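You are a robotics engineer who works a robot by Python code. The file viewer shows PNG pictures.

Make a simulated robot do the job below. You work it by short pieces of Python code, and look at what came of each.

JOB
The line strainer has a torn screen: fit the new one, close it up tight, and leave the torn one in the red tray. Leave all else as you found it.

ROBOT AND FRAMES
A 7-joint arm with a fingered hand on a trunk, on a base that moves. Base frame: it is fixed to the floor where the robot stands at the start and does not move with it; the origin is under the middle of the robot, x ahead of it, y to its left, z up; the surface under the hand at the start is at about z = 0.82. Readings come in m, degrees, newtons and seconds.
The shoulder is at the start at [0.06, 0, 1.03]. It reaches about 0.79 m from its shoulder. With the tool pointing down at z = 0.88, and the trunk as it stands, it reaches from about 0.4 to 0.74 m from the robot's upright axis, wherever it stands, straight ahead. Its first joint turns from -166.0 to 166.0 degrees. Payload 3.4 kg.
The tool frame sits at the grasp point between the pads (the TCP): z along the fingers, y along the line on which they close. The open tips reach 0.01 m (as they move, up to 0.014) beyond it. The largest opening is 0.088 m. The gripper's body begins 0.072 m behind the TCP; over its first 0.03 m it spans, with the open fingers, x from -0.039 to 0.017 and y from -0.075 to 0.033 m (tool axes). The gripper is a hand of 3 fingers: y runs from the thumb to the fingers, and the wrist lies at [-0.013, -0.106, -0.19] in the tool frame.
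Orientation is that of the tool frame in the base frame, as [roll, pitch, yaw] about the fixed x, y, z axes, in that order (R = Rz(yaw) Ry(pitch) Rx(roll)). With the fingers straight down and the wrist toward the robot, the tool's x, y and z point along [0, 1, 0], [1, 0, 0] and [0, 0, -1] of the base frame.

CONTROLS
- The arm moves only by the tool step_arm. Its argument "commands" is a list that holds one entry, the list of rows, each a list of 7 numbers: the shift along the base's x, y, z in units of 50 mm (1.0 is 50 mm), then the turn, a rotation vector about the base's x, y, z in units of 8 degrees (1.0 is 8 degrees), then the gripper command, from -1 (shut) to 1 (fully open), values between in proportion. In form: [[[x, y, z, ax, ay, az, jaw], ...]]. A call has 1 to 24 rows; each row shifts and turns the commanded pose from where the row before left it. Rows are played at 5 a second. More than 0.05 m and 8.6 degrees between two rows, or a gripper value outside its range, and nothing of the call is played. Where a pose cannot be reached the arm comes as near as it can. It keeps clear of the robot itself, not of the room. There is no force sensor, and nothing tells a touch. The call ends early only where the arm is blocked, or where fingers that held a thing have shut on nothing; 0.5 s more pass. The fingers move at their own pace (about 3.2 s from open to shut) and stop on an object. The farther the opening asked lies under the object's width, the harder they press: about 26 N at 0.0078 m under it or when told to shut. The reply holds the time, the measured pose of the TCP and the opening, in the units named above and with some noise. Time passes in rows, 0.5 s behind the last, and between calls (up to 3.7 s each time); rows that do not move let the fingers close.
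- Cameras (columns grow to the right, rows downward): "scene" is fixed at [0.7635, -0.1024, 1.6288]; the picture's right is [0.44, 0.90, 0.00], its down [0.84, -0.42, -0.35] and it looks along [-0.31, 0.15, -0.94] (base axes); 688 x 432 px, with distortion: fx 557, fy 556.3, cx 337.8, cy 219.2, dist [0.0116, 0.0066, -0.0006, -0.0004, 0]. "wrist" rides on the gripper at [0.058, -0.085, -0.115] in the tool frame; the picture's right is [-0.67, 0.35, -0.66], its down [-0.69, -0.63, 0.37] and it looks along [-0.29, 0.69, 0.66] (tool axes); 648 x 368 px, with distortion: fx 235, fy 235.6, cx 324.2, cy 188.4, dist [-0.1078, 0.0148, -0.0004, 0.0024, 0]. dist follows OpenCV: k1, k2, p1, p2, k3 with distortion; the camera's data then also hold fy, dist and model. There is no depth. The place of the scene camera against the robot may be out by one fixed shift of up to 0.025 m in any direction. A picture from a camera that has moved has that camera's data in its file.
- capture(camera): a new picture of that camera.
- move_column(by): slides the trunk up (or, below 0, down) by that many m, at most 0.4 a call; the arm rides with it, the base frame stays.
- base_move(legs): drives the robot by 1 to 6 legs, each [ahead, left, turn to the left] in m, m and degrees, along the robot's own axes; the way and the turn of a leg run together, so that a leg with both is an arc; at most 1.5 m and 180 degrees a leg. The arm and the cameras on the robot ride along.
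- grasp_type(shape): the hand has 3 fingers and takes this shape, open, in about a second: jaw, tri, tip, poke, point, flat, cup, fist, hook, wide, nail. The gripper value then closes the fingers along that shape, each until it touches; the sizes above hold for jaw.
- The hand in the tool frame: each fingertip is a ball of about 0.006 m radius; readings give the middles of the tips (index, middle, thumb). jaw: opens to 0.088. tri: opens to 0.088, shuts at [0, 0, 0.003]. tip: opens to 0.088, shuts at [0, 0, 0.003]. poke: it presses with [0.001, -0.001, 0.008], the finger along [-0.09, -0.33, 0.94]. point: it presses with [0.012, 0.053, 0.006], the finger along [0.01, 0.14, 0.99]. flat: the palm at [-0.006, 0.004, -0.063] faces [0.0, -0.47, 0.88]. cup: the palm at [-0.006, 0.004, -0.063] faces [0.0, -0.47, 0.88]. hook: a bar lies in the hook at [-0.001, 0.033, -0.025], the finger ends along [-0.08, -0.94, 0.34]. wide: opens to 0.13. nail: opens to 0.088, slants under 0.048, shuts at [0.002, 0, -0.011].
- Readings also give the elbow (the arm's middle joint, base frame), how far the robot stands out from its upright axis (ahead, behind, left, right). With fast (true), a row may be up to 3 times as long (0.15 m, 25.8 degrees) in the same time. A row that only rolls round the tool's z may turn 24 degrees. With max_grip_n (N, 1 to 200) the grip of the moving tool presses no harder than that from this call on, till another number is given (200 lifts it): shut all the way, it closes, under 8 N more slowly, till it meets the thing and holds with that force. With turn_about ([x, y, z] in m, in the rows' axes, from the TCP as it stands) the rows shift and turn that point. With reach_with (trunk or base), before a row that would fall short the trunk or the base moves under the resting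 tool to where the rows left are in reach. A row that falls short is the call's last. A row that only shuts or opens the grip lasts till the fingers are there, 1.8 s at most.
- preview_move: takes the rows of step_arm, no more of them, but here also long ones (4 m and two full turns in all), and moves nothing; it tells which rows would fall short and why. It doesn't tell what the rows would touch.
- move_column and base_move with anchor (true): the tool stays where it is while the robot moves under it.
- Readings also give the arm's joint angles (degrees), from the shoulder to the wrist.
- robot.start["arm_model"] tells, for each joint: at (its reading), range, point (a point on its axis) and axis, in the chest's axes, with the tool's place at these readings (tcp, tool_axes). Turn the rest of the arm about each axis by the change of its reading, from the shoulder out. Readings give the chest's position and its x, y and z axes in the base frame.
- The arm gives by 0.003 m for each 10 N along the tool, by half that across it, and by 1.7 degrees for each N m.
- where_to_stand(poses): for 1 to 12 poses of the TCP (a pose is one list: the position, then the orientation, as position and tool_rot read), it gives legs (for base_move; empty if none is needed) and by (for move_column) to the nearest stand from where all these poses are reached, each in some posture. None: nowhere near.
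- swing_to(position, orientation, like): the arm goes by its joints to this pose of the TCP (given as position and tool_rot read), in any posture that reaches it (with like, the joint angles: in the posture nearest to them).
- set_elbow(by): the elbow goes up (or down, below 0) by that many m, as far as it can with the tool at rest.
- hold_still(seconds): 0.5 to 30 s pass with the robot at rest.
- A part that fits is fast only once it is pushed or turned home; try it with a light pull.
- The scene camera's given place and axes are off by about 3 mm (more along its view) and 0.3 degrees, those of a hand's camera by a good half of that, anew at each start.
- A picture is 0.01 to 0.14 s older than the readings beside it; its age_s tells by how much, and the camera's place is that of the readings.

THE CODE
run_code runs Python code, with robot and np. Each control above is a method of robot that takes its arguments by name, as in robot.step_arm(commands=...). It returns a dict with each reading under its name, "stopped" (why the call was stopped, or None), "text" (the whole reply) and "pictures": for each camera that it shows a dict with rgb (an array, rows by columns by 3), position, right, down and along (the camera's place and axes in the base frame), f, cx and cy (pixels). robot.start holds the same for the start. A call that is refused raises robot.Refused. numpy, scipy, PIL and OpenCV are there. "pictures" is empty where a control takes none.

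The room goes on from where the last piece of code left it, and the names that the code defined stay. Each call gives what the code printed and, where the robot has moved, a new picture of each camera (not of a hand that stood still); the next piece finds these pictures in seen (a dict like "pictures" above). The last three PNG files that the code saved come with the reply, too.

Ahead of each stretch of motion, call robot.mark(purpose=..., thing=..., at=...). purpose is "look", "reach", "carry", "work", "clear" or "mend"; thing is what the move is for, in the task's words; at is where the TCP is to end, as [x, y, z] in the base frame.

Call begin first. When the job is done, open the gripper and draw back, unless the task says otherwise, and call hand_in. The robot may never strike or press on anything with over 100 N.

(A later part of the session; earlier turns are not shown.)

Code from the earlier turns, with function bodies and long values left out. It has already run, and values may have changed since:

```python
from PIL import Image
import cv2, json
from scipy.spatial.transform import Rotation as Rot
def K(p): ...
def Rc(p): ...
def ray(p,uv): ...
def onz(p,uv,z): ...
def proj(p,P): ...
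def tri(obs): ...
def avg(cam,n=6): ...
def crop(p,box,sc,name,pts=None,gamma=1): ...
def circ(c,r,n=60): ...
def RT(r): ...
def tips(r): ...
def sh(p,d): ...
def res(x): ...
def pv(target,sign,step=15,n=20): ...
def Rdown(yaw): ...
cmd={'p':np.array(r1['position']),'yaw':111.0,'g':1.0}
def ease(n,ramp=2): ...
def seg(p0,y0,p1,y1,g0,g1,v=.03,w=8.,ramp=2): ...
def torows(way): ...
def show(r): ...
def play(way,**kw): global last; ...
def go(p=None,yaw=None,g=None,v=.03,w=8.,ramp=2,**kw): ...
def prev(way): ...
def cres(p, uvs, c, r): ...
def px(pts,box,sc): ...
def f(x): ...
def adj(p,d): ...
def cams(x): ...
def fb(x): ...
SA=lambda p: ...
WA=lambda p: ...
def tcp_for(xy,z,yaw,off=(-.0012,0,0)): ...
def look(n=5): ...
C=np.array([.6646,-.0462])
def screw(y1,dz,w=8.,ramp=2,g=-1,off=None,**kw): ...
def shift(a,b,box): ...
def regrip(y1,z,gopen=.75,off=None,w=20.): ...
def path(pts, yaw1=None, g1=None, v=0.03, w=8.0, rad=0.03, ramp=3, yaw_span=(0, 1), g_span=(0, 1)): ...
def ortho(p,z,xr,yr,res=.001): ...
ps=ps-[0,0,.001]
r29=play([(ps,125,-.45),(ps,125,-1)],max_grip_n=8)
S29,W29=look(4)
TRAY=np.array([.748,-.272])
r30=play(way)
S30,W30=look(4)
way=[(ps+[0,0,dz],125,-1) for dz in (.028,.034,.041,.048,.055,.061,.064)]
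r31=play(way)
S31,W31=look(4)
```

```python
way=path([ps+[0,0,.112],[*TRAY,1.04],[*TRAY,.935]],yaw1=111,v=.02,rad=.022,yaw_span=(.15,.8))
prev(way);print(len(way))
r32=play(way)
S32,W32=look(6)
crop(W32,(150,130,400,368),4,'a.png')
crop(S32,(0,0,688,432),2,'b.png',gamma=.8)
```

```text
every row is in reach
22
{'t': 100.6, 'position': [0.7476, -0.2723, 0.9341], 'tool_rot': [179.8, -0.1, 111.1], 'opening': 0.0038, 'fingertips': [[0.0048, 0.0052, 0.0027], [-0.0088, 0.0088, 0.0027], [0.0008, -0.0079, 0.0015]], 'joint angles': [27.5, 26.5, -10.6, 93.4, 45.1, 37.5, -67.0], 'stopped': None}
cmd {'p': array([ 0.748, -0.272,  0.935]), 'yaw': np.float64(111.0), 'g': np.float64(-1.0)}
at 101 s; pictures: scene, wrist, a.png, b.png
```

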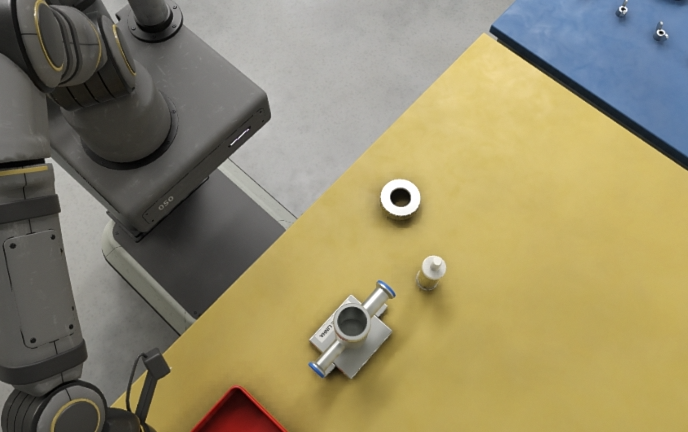

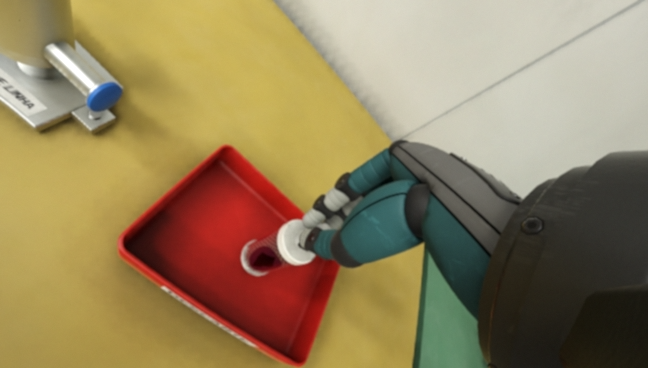

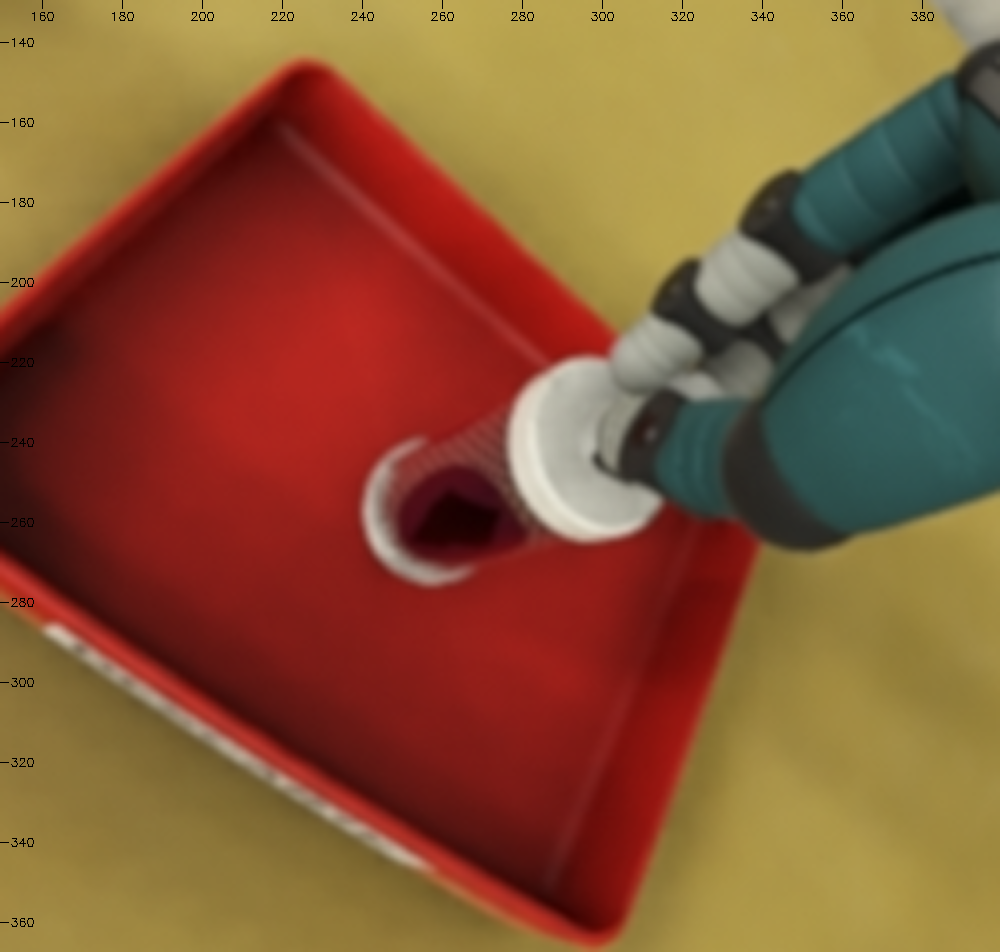

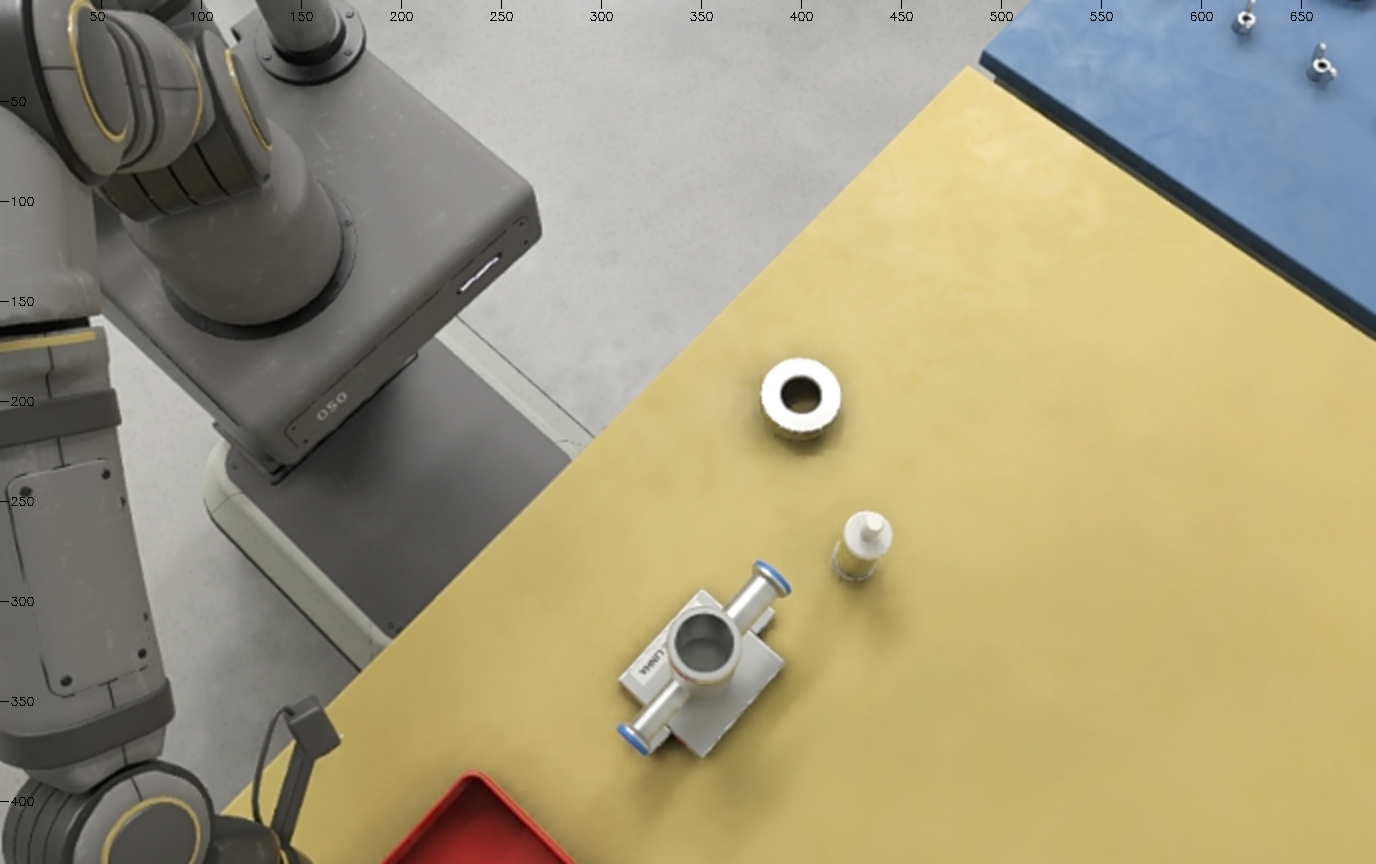

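```python
def scr_pts(r,off=(-.0035,0),ztop=-.006):
    R=RT(r);p=np.array(r['position'])
    L=np.r_[circ([*off,ztop],.006,20),circ([*off,ztop+.0275],.016),circ([*off,ztop+.097],.016)]
    return p+L@R.T
crop(W32,(225,200,345,290),8,'a.png',scr_pts(r32))
r33=go([*TRAY,.9165],v=.005,ramp=1)
S33,W33=look(4)
print('disc',shift(W32,W33,(275,215,300,266)),'ring',shift(W32,W33,(237,236,262,278)))
crop(W33,(225,200,345,290),8,'b.png',scr_pts(r33))
```

```text
{'t': 102.2, 'position': [0.7472, -0.2717, 0.9175], 'tool_rot': [179.7, -0.1, 111.1], 'opening': 0.0038, 'fingertips': [[0.0047, 0.0035, 0.0035], [-0.0088, 0.0088, 0.0027], [0.0003, -0.0082, 0.001]], 'joint angles': [28.6, 28.1, -9.3, 94.4, 47.2, 35.3, -69.7], 'stopped': None}
cmd {'p': array([ 0.748 , -0.272 ,  0.9165]), 'yaw': np.float64(111.0), 'g': np.float64(-1.0)}
disc (array([ 0.17, -0.18]), 0.997) ring (array([ 0.07, -0.24]), 0.985)
at 102 s; pictures: scene, wrist, a.png, b.png
```

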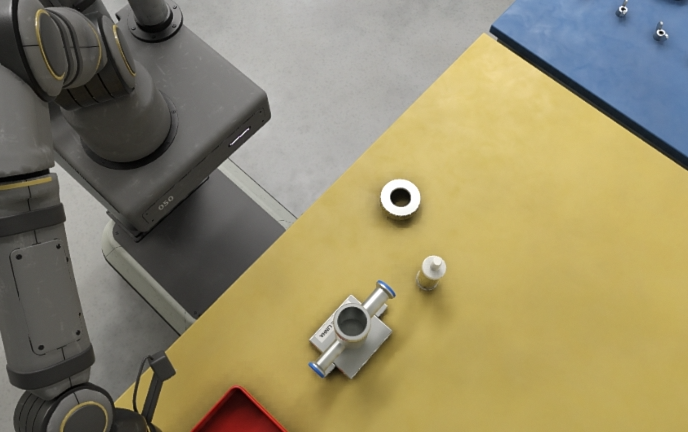

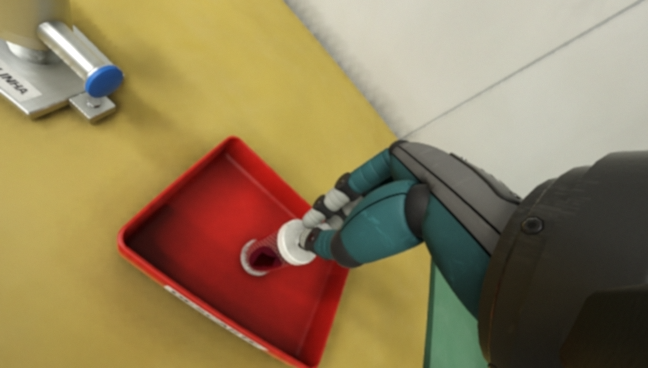

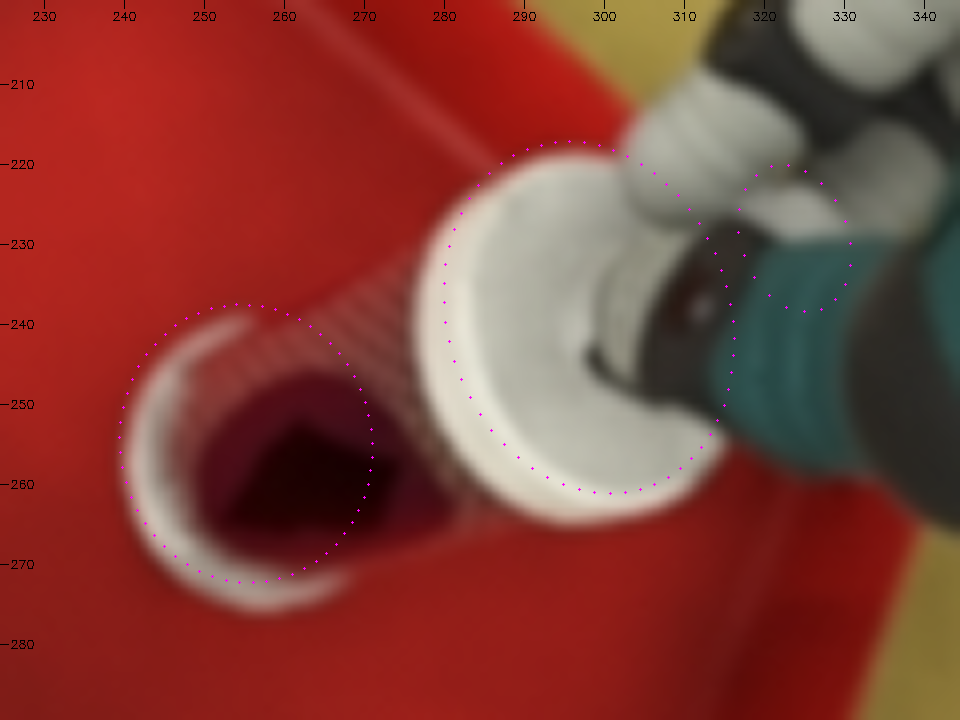

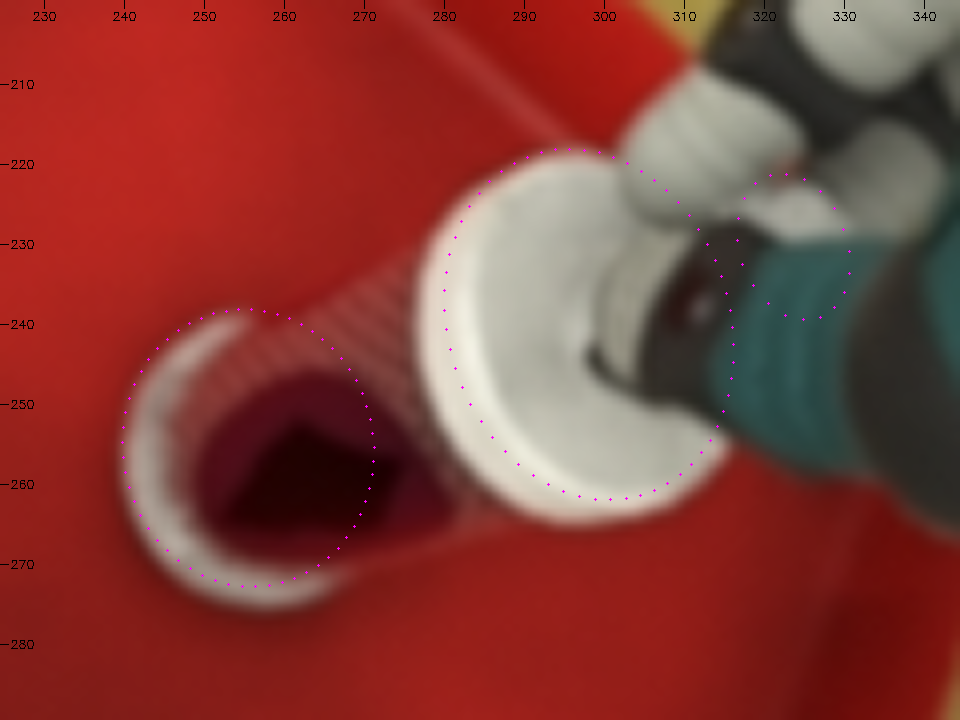

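```python
p=np.array([*TRAY,.9148])
r34=play([(p,111,-1)])
S34,W34=look(3)
print('disc',shift(W33,W34,(275,215,300,266)),'ring',shift(W33,W34,(237,236,262,278)))
robot.mark(purpose="clear",thing="torn screen",at=[*TRAY,1.0])
r35=play([(p,111,-.3)])
S35,W35=look(3)
print('disc',shift(W33,W35,(275,215,295,240)),'ring',shift(W33,W35,(237,236,262,278)))
crop(W35,(225,180,355,290),8,'b.png',scr_pts(r35))
```

```text
{'t': 102.7, 'position': [0.7484, -0.2715, 0.9171], 'tool_rot': [179.8, -0.1, 111.0], 'opening': 0.0039, 'fingertips': [[0.0047, 0.0035, 0.0035], [-0.0088, 0.0088, 0.0027], [0.0003, -0.0082, 0.001]], 'joint angles': [28.7, 28.0, -9.1, 94.7, 47.4, 35.1, -70.0], 'stopped': None}
cmd {'p': array([ 0.748 , -0.272 ,  0.9148]), 'yaw': 111, 'g': -1}
disc (array([ 0.33, -0.2 ]), 0.998) ring (array([ 0.74, -0.5 ]), 0.987)
{'t': 104.2, 'position': [0.7469, -0.2719, 0.9153], 'tool_rot': [179.9, -0.2, 111.0], 'opening': 0.0303, 'fingertips': [[0.0048, 0.0206, 0.0033], [-0.0092, 0.0216, 0.0038], [-0.0001, -0.0226, 0.0019]], 'joint angles': [28.8, 28.2, -9.0, 94.8, 47.6, 34.9, -70.3], 'stopped': None}
cmd {'p': array([ 0.748 , -0.272 ,  0.9148]), 'yaw': 111, 'g': -0.3}
disc (array([ 2.91, -0.05]), 0.994) ring (array([ 3.01, -0.72]), 0.986)
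at 104 s; pictures: scene, wrist, b.png
```

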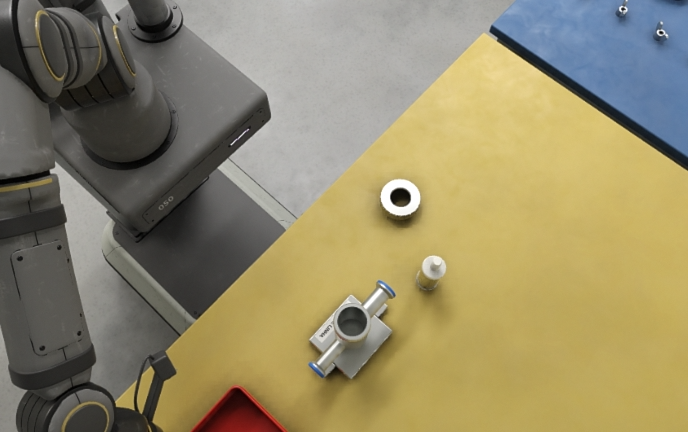

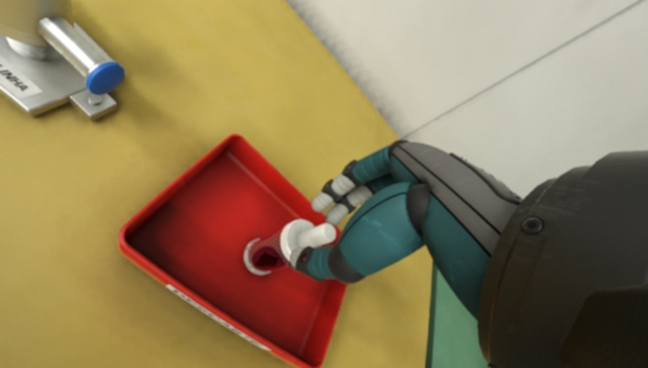

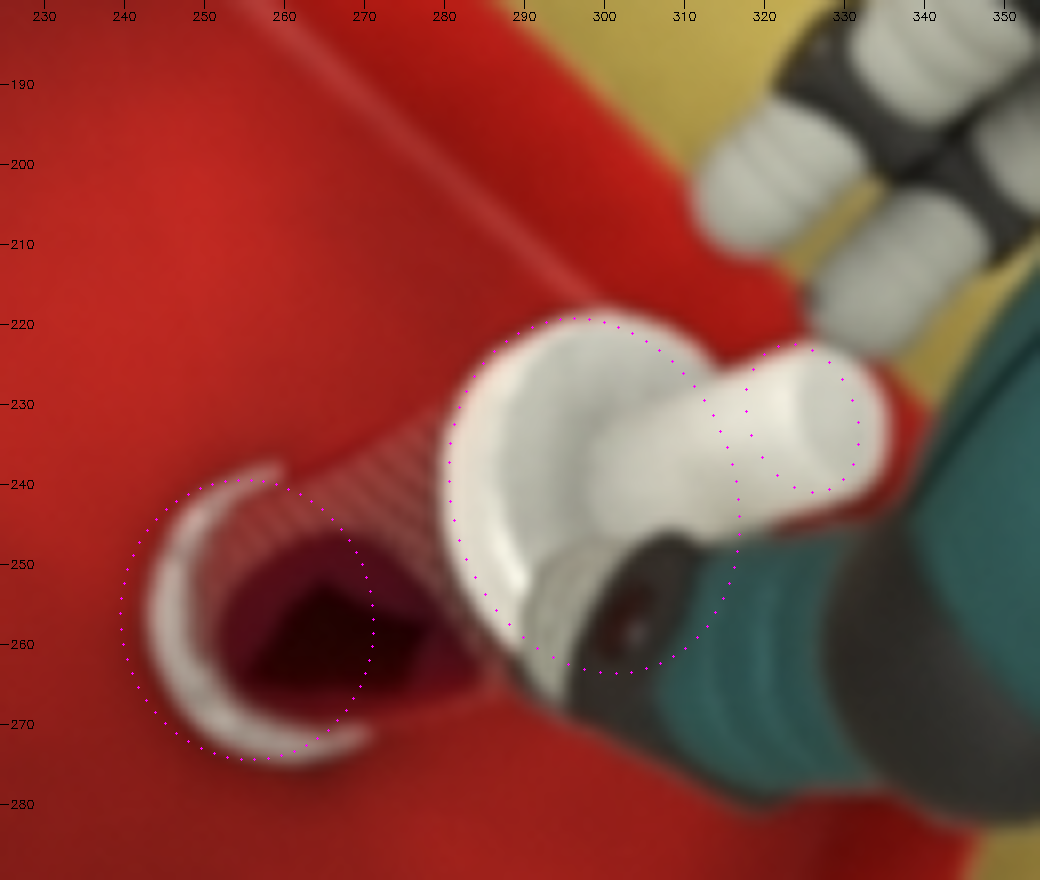

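```python
NEW=np.array([.6413,.0912]); OFFS=(-.001,0,0)
pn=tcp_for(NEW,.912,125,OFFS)
robot.mark(purpose="reach",thing="new screen",at=list(pn))
way=path([[*TRAY,1.005],[pn[0],pn[1],1.005],[pn[0],pn[1],.938]],yaw1=125,v=.035,rad=.04,yaw_span=(.15,.8))
prev(way);print(len(way))
r36=play(way)
S36,W36=look(5)
def scr_w(xy,zb=.822): return np.r_[circ([*xy,zb],.016),circ([*xy,zb+.0695],.016),circ([*xy,zb+.097],.006,24)]
crop(W36,(215,180,355,300),7,'b.png',np.r_[scr_w(NEW),tips(r36)])
```

```text
every row is in reach
18
{'t': 108.4, 'position': [0.6387, 0.0928, 0.9385], 'tool_rot': [179.8, -0.1, 125.2], 'opening': 0.0302, 'fingertips': [[0.0048, 0.0206, 0.0033], [-0.0092, 0.0216, 0.0038], [-0.0001, -0.0226, 0.0019]], 'joint angles': [-16.7, 18.9, -2.6, 103.3, 2.3, 20.7, -1.6], 'stopped': None}
cmd {'p': array([0.6407, 0.092 , 0.938 ]), 'yaw': np.float64(125.0), 'g': np.float64(-0.3)}
at 108 s; pictures: scene, wrist, b.png
```

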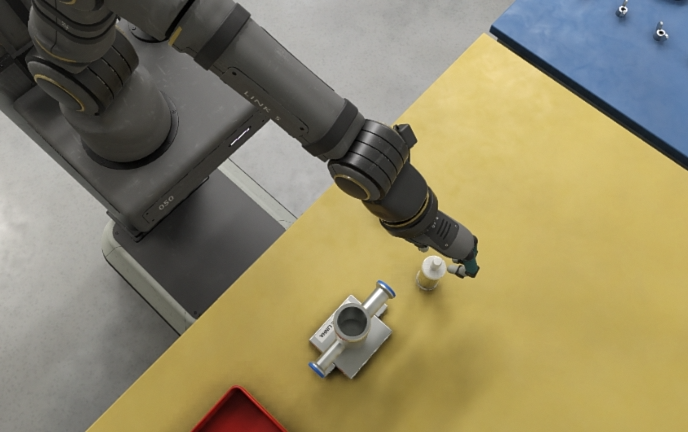

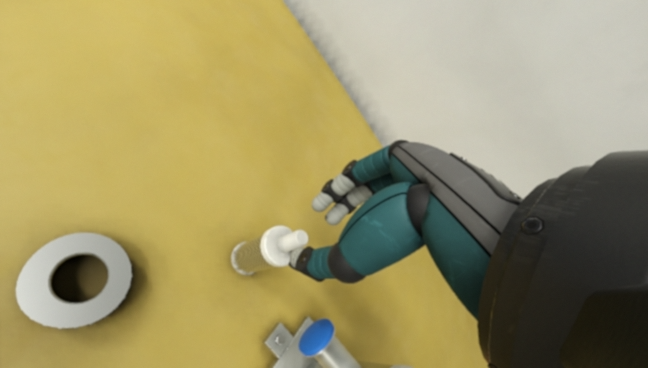

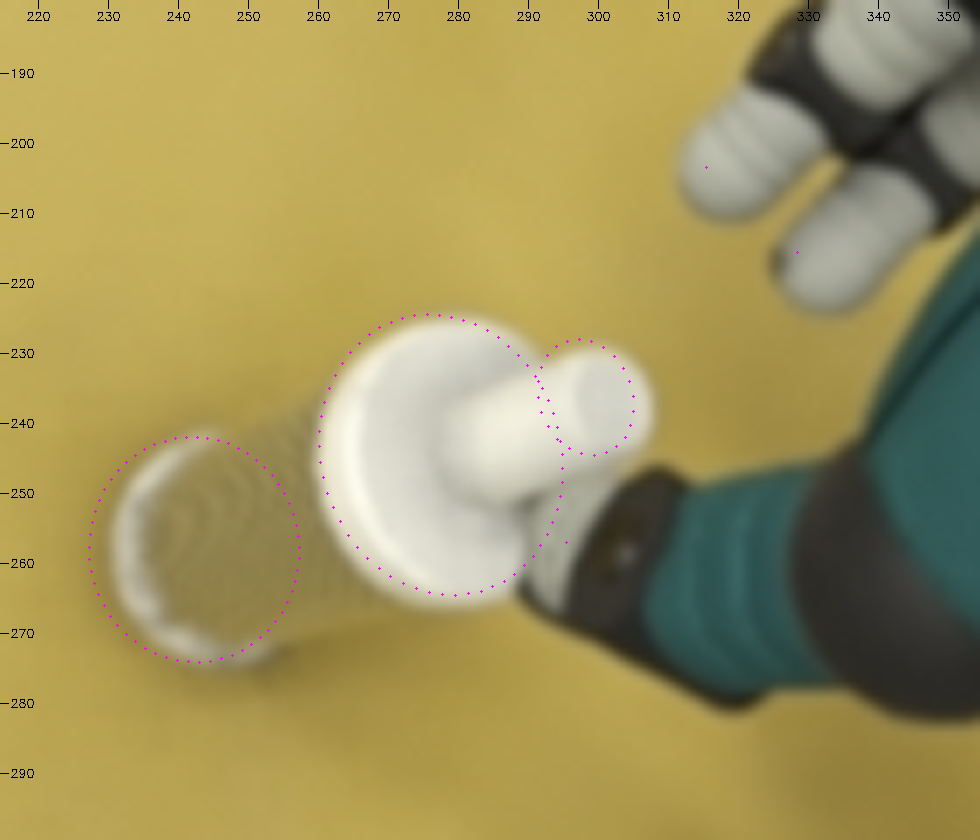

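```python
G=globals()
prs=[(G['r%d'%i],G['W%d'%i]) for i in range(4,37) if 'r%d'%i in G and 'W%d'%i in G]
ts=np.array([RT(r).T@(w['position']-np.array(r['position'])) for r,w in prs])
Rs=Rot.from_matrix([Rc(w)@RT(r) for r,w in prs])
TC=ts.mean(0);RC=Rs.mean().as_matrix()
print(TC,ts.std(0),np.degrees((Rs*Rs.mean().inv()).as_rotvec().std(0)))
def camat(w,p=np.zeros(3),R=np.eye(3)):
    q=dict(w);q['position']=np.array(p)+R@TC;q['right'],q['down'],q['along']=RC@R.T;return q
def wcmd(w): return camat(w,cmd['p'],Rdown(cmd['yaw']).as_matrix())
Wt=camat(W36)
print(proj(Wt,r36['fingertips']))
print('old stem in tool',[onz(Wt,(322.3,230.5),z) for z in (-.004,-.005,-.006)])
print('new stem in tool',[onz(Wt,(301.6,237.3),z) for z in (.017,.018,.019,.02)])
print('tray stem in tool',[onz(Wt,(329.3,231.5),z) for z in (-.007,-.008,-.009)])
w=wcmd(W36)
print(tri([(w,(301.6,237.3)),(S36,(436.8,260.7))]))
crop(w,(215,180,355,300),7,'b.png',np.r_[scr_w(NEW),cmd['p']+Rdown(125).apply(r36['fingertips'])])
```

```text
[ 0.058  -0.0878 -0.1151] [0.0008 0.0009 0.0008] [0.0828 0.0668 0.1022]
[[318.1216 204.4634]
 [330.976  216.4033]
 [298.7685 257.9117]]
old stem in tool [array([-0.0034,  0.0002, -0.004 ]), array([-0.0028, -0.0006, -0.005 ]), array([-0.0022, -0.0014, -0.006 ])]
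new stem in tool [array([-0.0022, -0.0004,  0.017 ]), array([-0.0027,  0.0003,  0.018 ]), array([-0.0031,  0.001 ,  0.019 ]), array([-0.0036,  0.0016,  0.02  ])]
tray stem in tool [array([-0.0067,  0.0012, -0.007 ]), array([-0.0061,  0.0004, -0.008 ]), array([-0.0055, -0.0005, -0.009 ])]
(array([0.6414, 0.0903, 0.9216]), [array([ 0. , -0.5]), array([-0.3,  0.1])])
at 108 s; pictures: b.png
```

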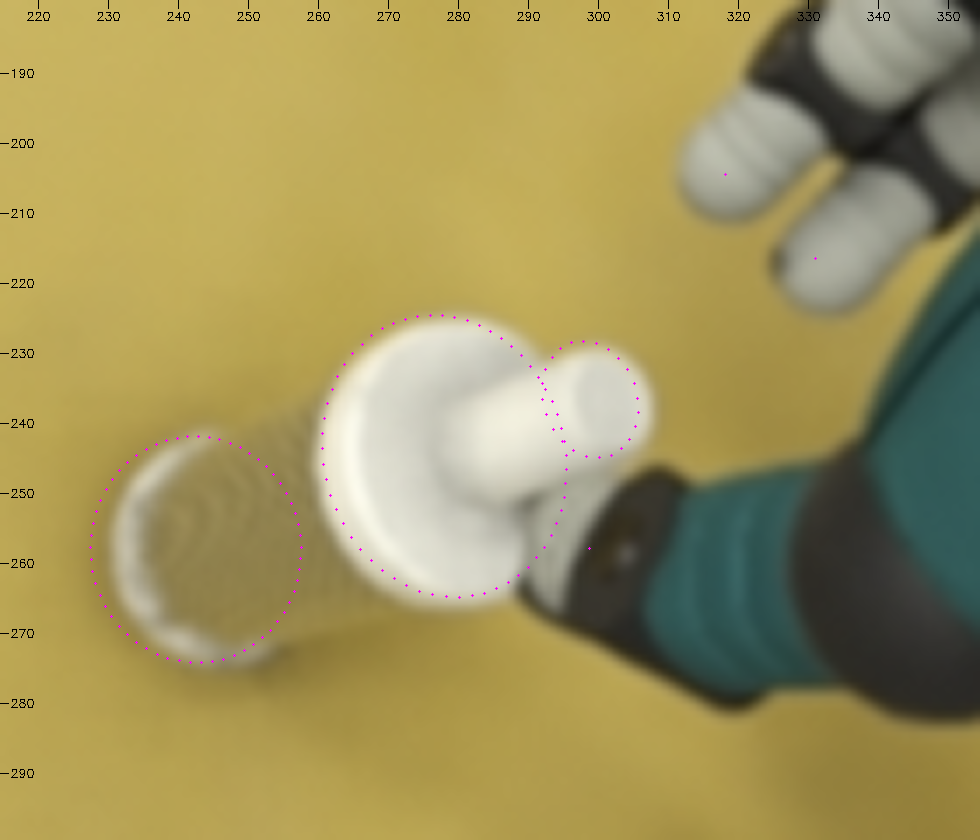

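```python
NEW=np.array([.6418,.0901])
pn=tcp_for(NEW,.9125,125,(-.0003,0,0))
r37=go(pn,g=-.45,v=.008,ramp=1)
S37,W37=look(4)
crop(camat(W37),(250,180,370,290),8,'a.png',np.r_[circ([0,0,-.008],.006),r37['fingertips']])
r38=play([(pn,125,-1)],max_grip_n=8)
S38,W38=look(4)
crop(camat(W38),(230,180,370,290),7,'b.png',np.r_[circ([0,0,-.008],.006),r38['fingertips']])
print('disc',shift(W37,W38,(272,212,295,240)),'ring',shift(W37,W38,(235,233,262,278)))
```

```text
{'t': 109.9, 'position': [0.6397, 0.0921, 0.9128], 'tool_rot': [179.9, -0.1, 125.2], 'opening': 0.0246, 'fingertips': [[0.0046, 0.0176, 0.0035], [-0.0104, 0.0185, 0.0027], [0.0003, -0.0191, 0.0032]], 'joint angles': [-15.9, 21.7, -2.0, 104.6, 2.8, 16.5, -2.3], 'stopped': None}
cmd {'p': array([0.6416, 0.0903, 0.9125]), 'yaw': np.float64(125.0), 'g': np.float64(-0.45)}
{'t': 111.5, 'position': [0.6397, 0.0919, 0.9126], 'tool_rot': [179.9, -0.1, 125.2], 'opening': 0.0056, 'fingertips': [[0.0044, 0.0068, 0.0047], [-0.0093, 0.0081, 0.0026], [-0.0006, -0.0099, 0.0019]], 'joint angles': [-15.8, 21.7, -2.0, 104.7, 2.9, 16.5, -2.4], 'stopped': None}
cmd {'p': array([0.6416, 0.0903, 0.9125]), 'yaw': 125, 'g': -1}
disc (array([0.91, 1.69]), 0.985) ring (array([0.45, 2.05]), 0.954)
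at 112 s; pictures: scene, wrist, a.png, b.png
```

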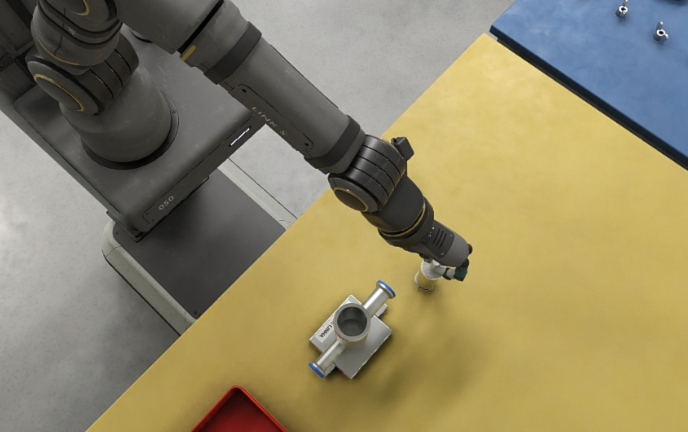

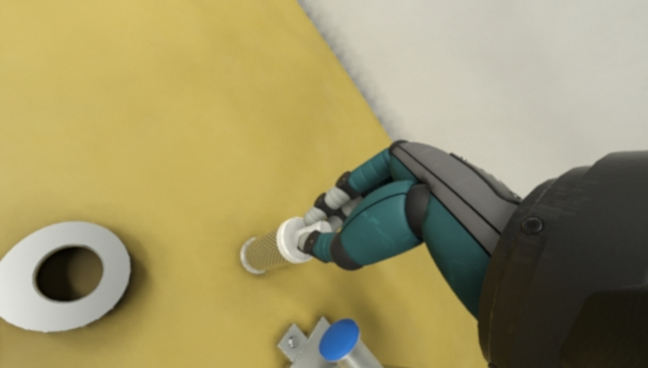

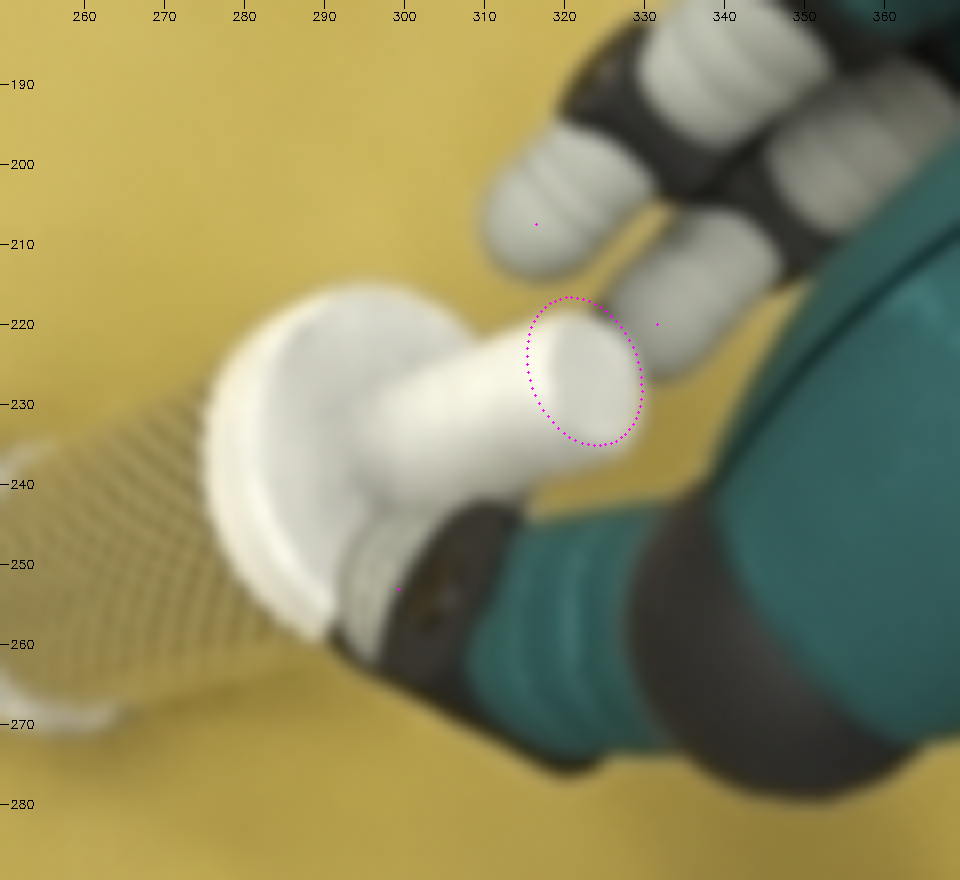

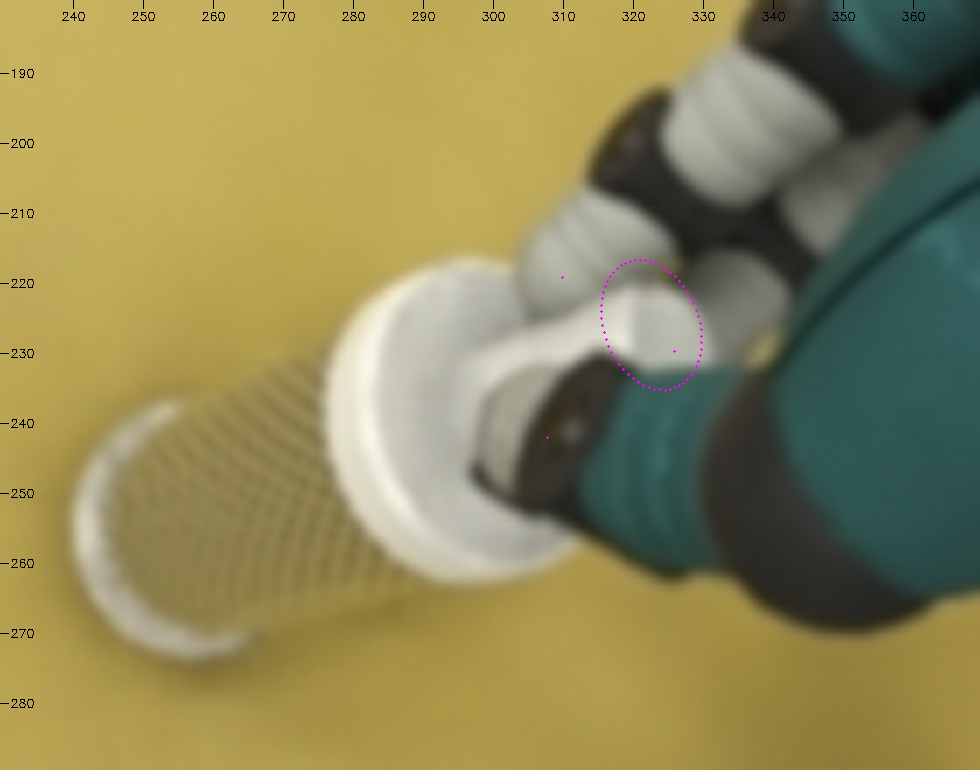

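```python
robot.mark(purpose="carry",thing="new screen",at=[*C,.953])
r39=play([(pn+[0,0,dz],125,-1) for dz in (.002,.005,.008,.010)])
S39,W39=look(4)
print('disc',shift(W38,W39,(272,212,295,240)),'ring',shift(W38,W39,(235,233,262,278)))
crop(camat(W39),(230,180,370,290),7,'b.png',np.r_[circ([0,0,-.008],.006),r39['fingertips']])
```

```text
{'t': 112.9, 'position': [0.6407, 0.0921, 0.9235], 'tool_rot': [179.8, -0.1, 125.2], 'opening': 0.0049, 'fingertips': [[0.0062, 0.0045, 0.0031], [-0.0093, 0.0081, 0.0026], [-0.0006, -0.0099, 0.0019]], 'joint angles': [-15.9, 20.7, -2.1, 104.1, 2.7, 18.1, -2.2], 'stopped': None}
cmd {'p': array([0.6416, 0.0903, 0.9225]), 'yaw': 125, 'g': -1}
disc (array([0.26, 0.18]), 0.992) ring (array([-0.1 ,  0.52]), 0.956)
at 113 s; pictures: scene, wrist, b.png
```

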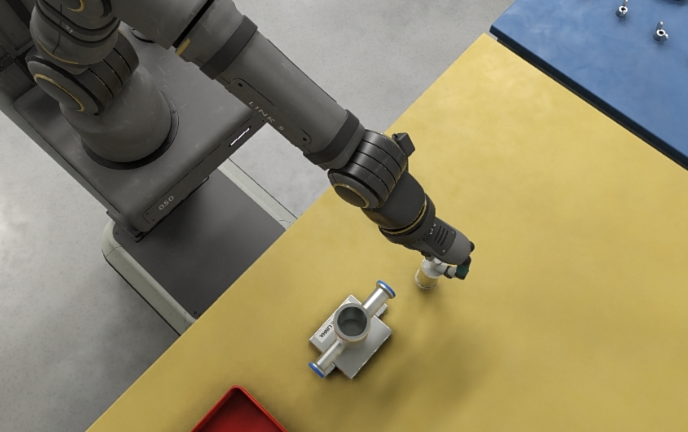

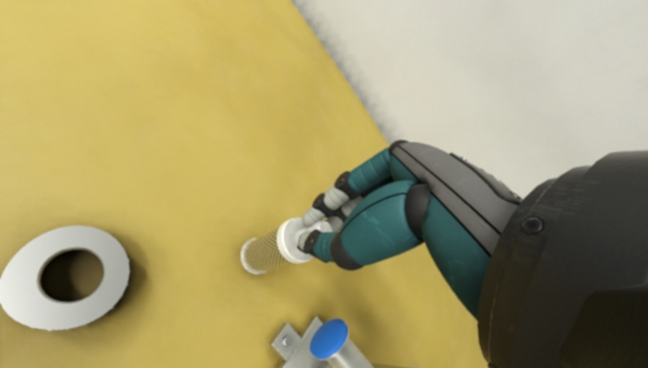

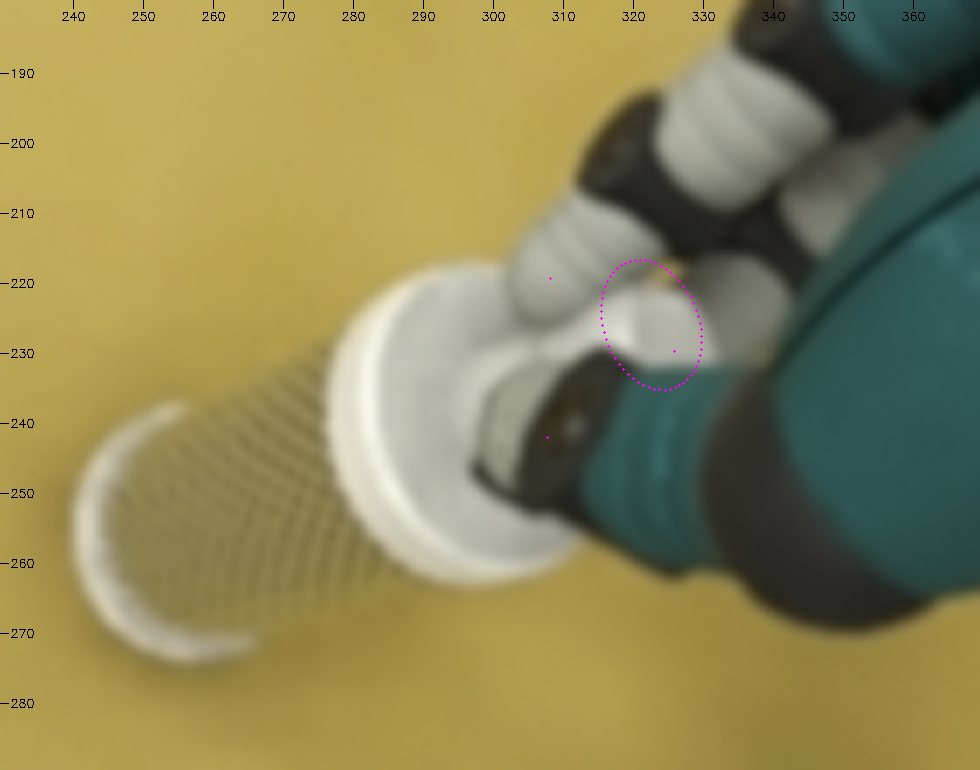

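```python
ph=tcp_for(C,1.040,125,(-.003,0,0))
way=path([[pn[0],pn[1],1.062],[ph[0],ph[1],1.062],ph],v=.02,rad=.04)
print(len(way))
r40=play(way)
S40,W40=look(6)
print('disc',shift(W39,W40,(272,212,295,240)))
w=wcmd(W40)
crop(w,(215,205,335,300),9,'b.png',np.r_[circ([*C,.9425],.018),circ([*C,1.04-.089],.016)])
crop(S40,(320,290,390,355),13,'a.png',np.r_[circ([*C,.9425],.018),circ([*C,1.04-.087],.016)])
```

```text
17
{'t': 117.0, 'position': [0.6624, -0.0415, 1.04], 'tool_rot': [179.8, -0.1, 125.2], 'opening': 0.0049, 'fingertips': [[0.0062, 0.0045, 0.0031], [-0.0093, 0.0081, 0.0026], [-0.0006, -0.0099, 0.0019]], 'joint angles': [-1.5, 4.3, -7.5, 102.5, 20.1, 39.4, -31.7], 'stopped': None}
cmd {'p': array([ 0.6629, -0.0437,  1.04  ]), 'yaw': np.float64(125.0), 'g': np.float64(-1.0)}
disc (array([-0.09,  0.01]), 0.993)
at 117 s; pictures: scene, wrist, b.png, a.png
```

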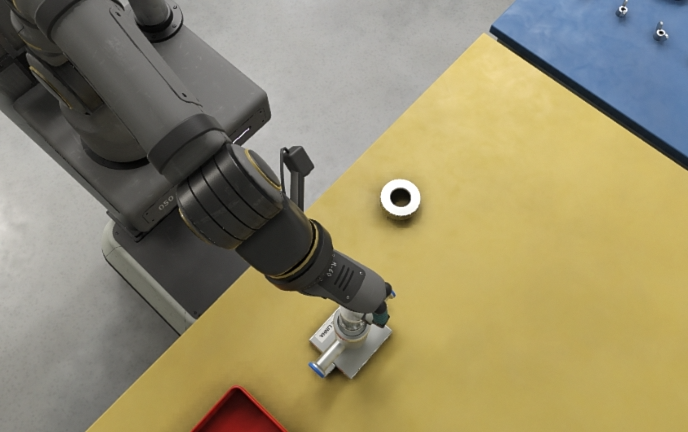

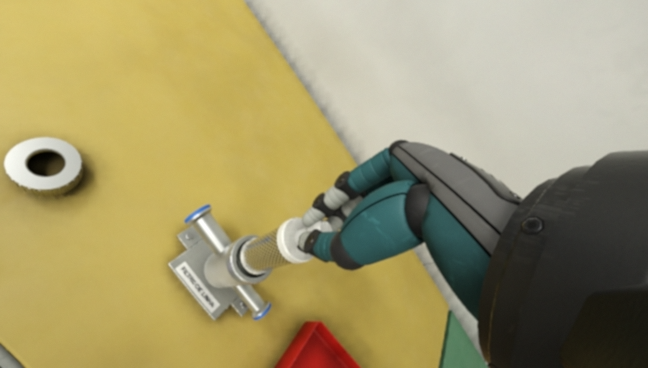

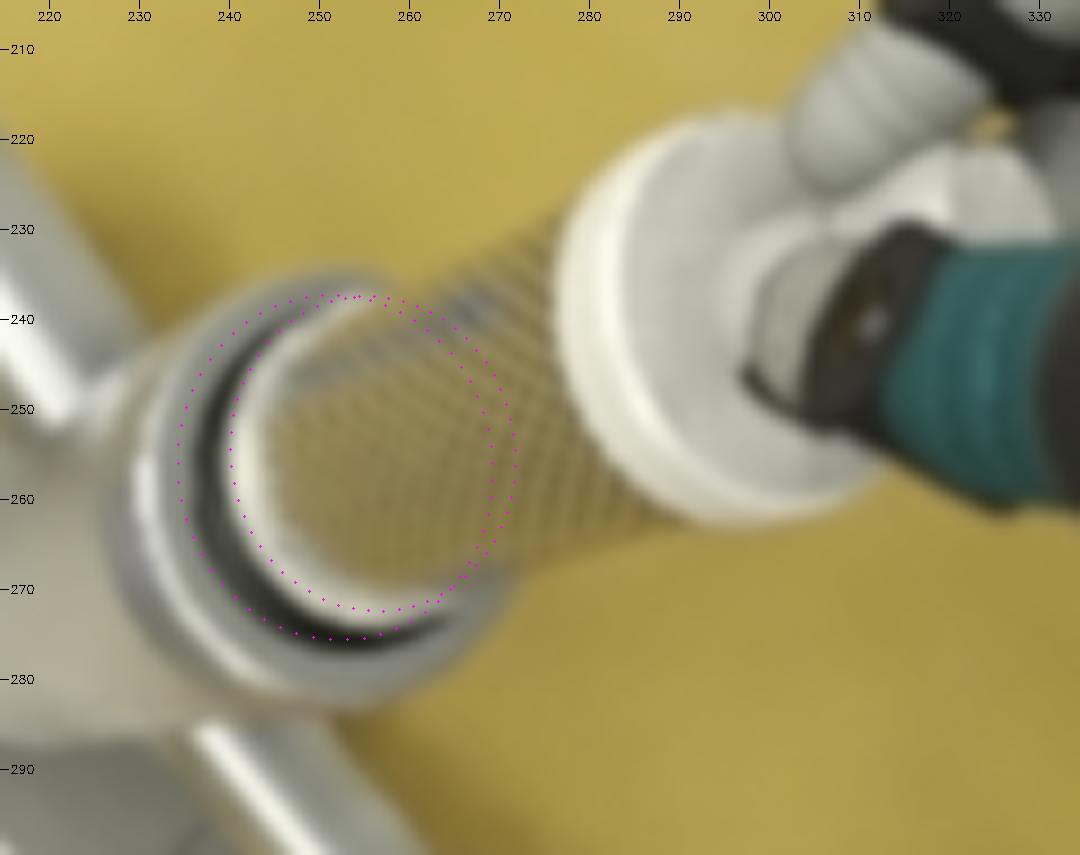

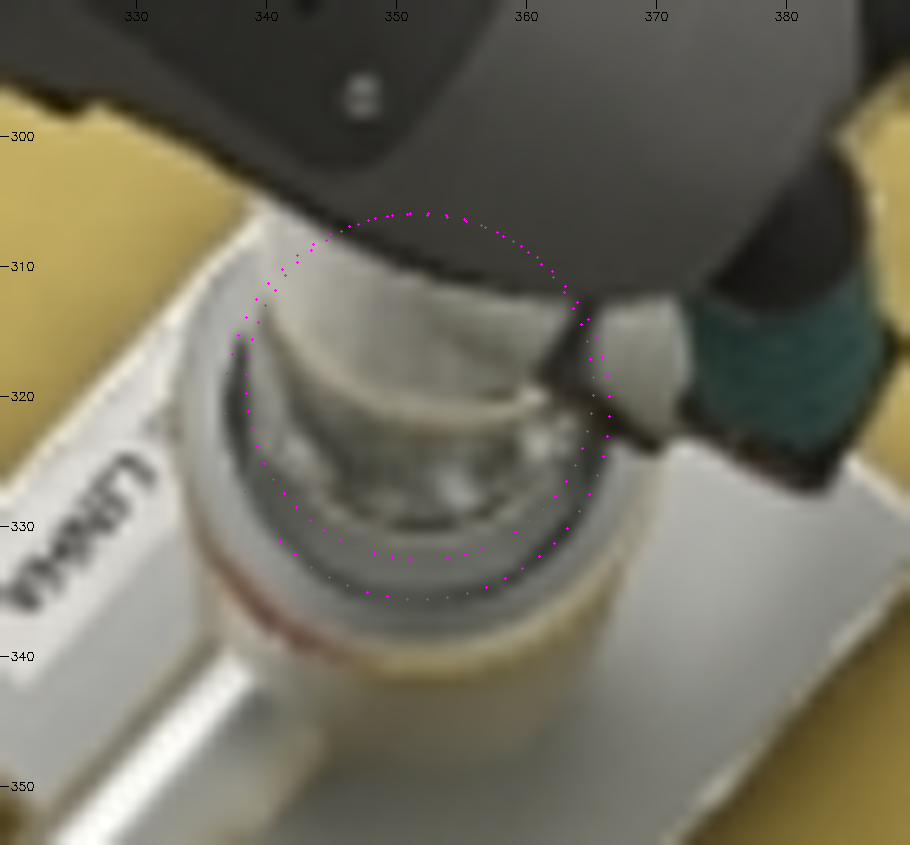

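```python
pi_=ph+[.0008,-.0009,0]
way=[(np.r_[pi_[:2],z],125,-1) for z in (1.037,1.033,1.029,1.024,1.017,1.008,.998,.988,.979,.972,.968)]
r41=play(way)
S41,W41=look(4)
print('disc',shift(W40,W41,(280,214,300,250)))
w=wcmd(W41)
crop(w,(235,195,355,290),9,'b.png',np.r_[circ([*C,.9425],.018)])
```

```text
{'t': 119.7, 'position': [0.6613, -0.0437, 0.9669], 'tool_rot': [179.9, -0.1, 125.2], 'opening': 0.0042, 'fingertips': [[0.0062, 0.0045, 0.0031], [-0.0091, 0.0069, 0.0024], [0.0012, -0.0097, 0.0022]], 'joint angles': [0.3, 8.9, -5.8, 110.9, 28.7, 27.7, -41.7], 'stopped': None}
cmd {'p': array([ 0.6637, -0.0446,  0.968 ]), 'yaw': 125, 'g': -1}
disc (array([0.81, 0.48]), 0.86)
at 120 s; pictures: scene, wrist, b.png
```

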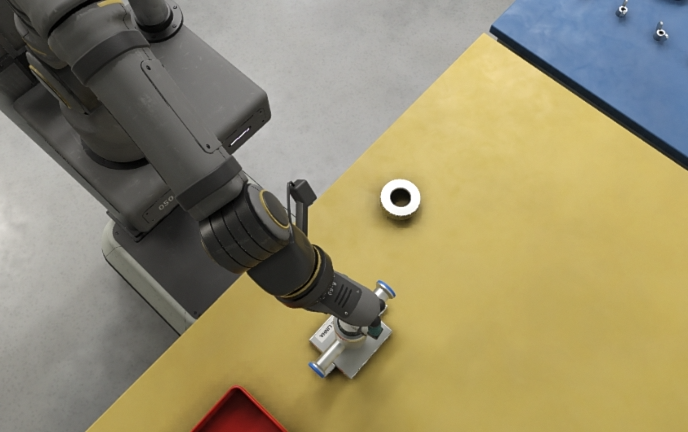

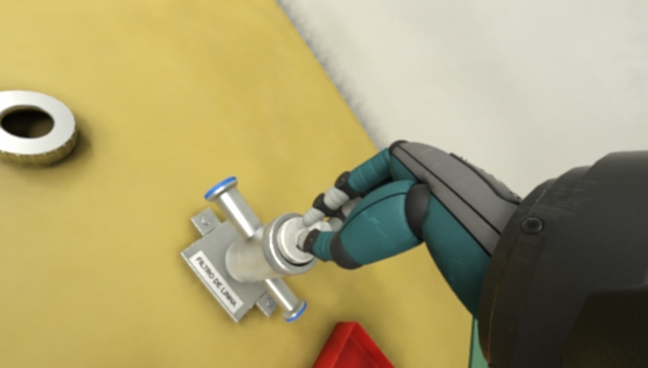

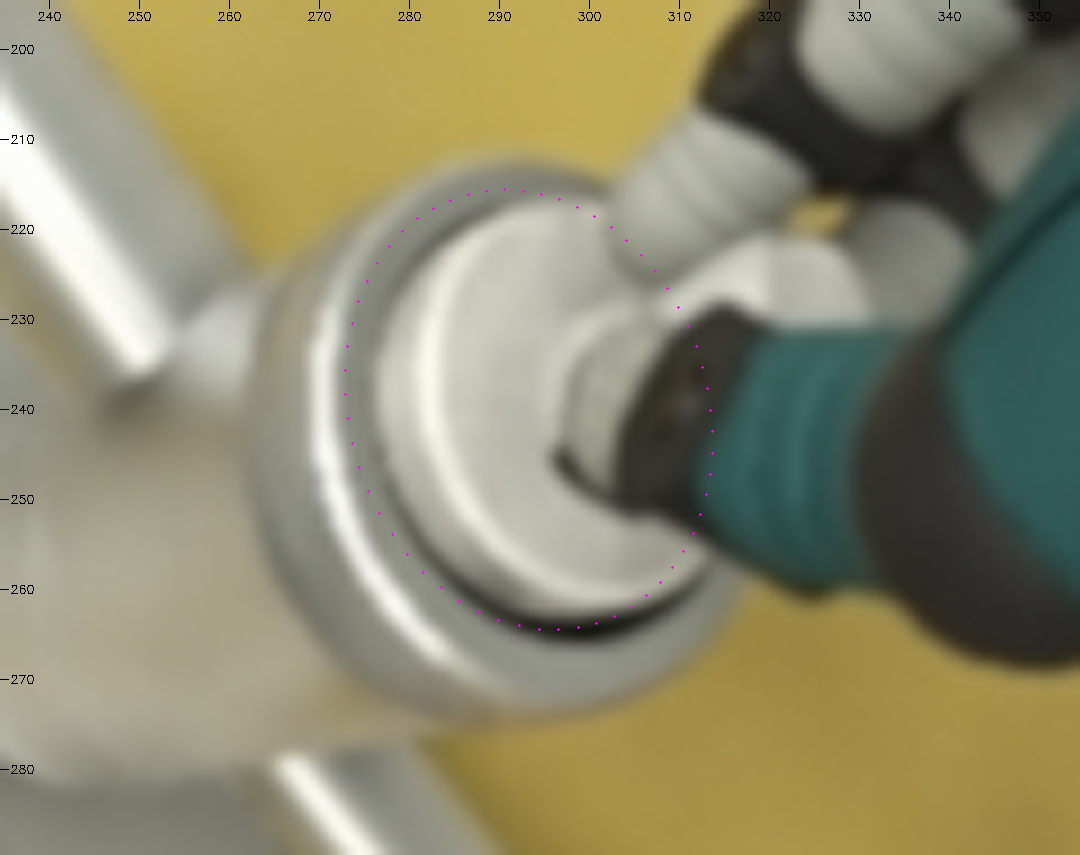

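```python
pi_=pi_+[.001,-.0006,0]
way=[(np.r_[pi_[:2],z],125,-1) for z in (.965,.961,.957,.954,.952,.950)]
r42=play(way)
S42,W42=look(4)
w=wcmd(W42)
print('body vs old grip',shift(W29,W42,(180,170,285,320)))
Image.fromarray(np.hstack([cv2.resize(w_['rgb'][190:285,255:350],None,fx=7,fy=7,interpolation=cv2.INTER_CUBIC) for w_ in (W29,W42)])).save('a.png')
```

```text
{'t': 121.1, 'position': [0.664, -0.0447, 0.9506], 'tool_rot': [179.8, -0.1, 125.1], 'opening': 0.0045, 'fingertips': [[0.0062, 0.0045, 0.0031], [-0.0091, 0.006, 0.0025], [0.0012, -0.0097, 0.0022]], 'joint angles': [1.4, 10.6, -4.9, 112.0, 31.8, 25.3, -45.2], 'stopped': None}
cmd {'p': array([ 0.6647, -0.0452,  0.95  ]), 'yaw': 125, 'g': -1}
body vs old grip (array([ 1.21, -0.59]), 0.954)
at 121 s; pictures: scene, wrist, a.png
```

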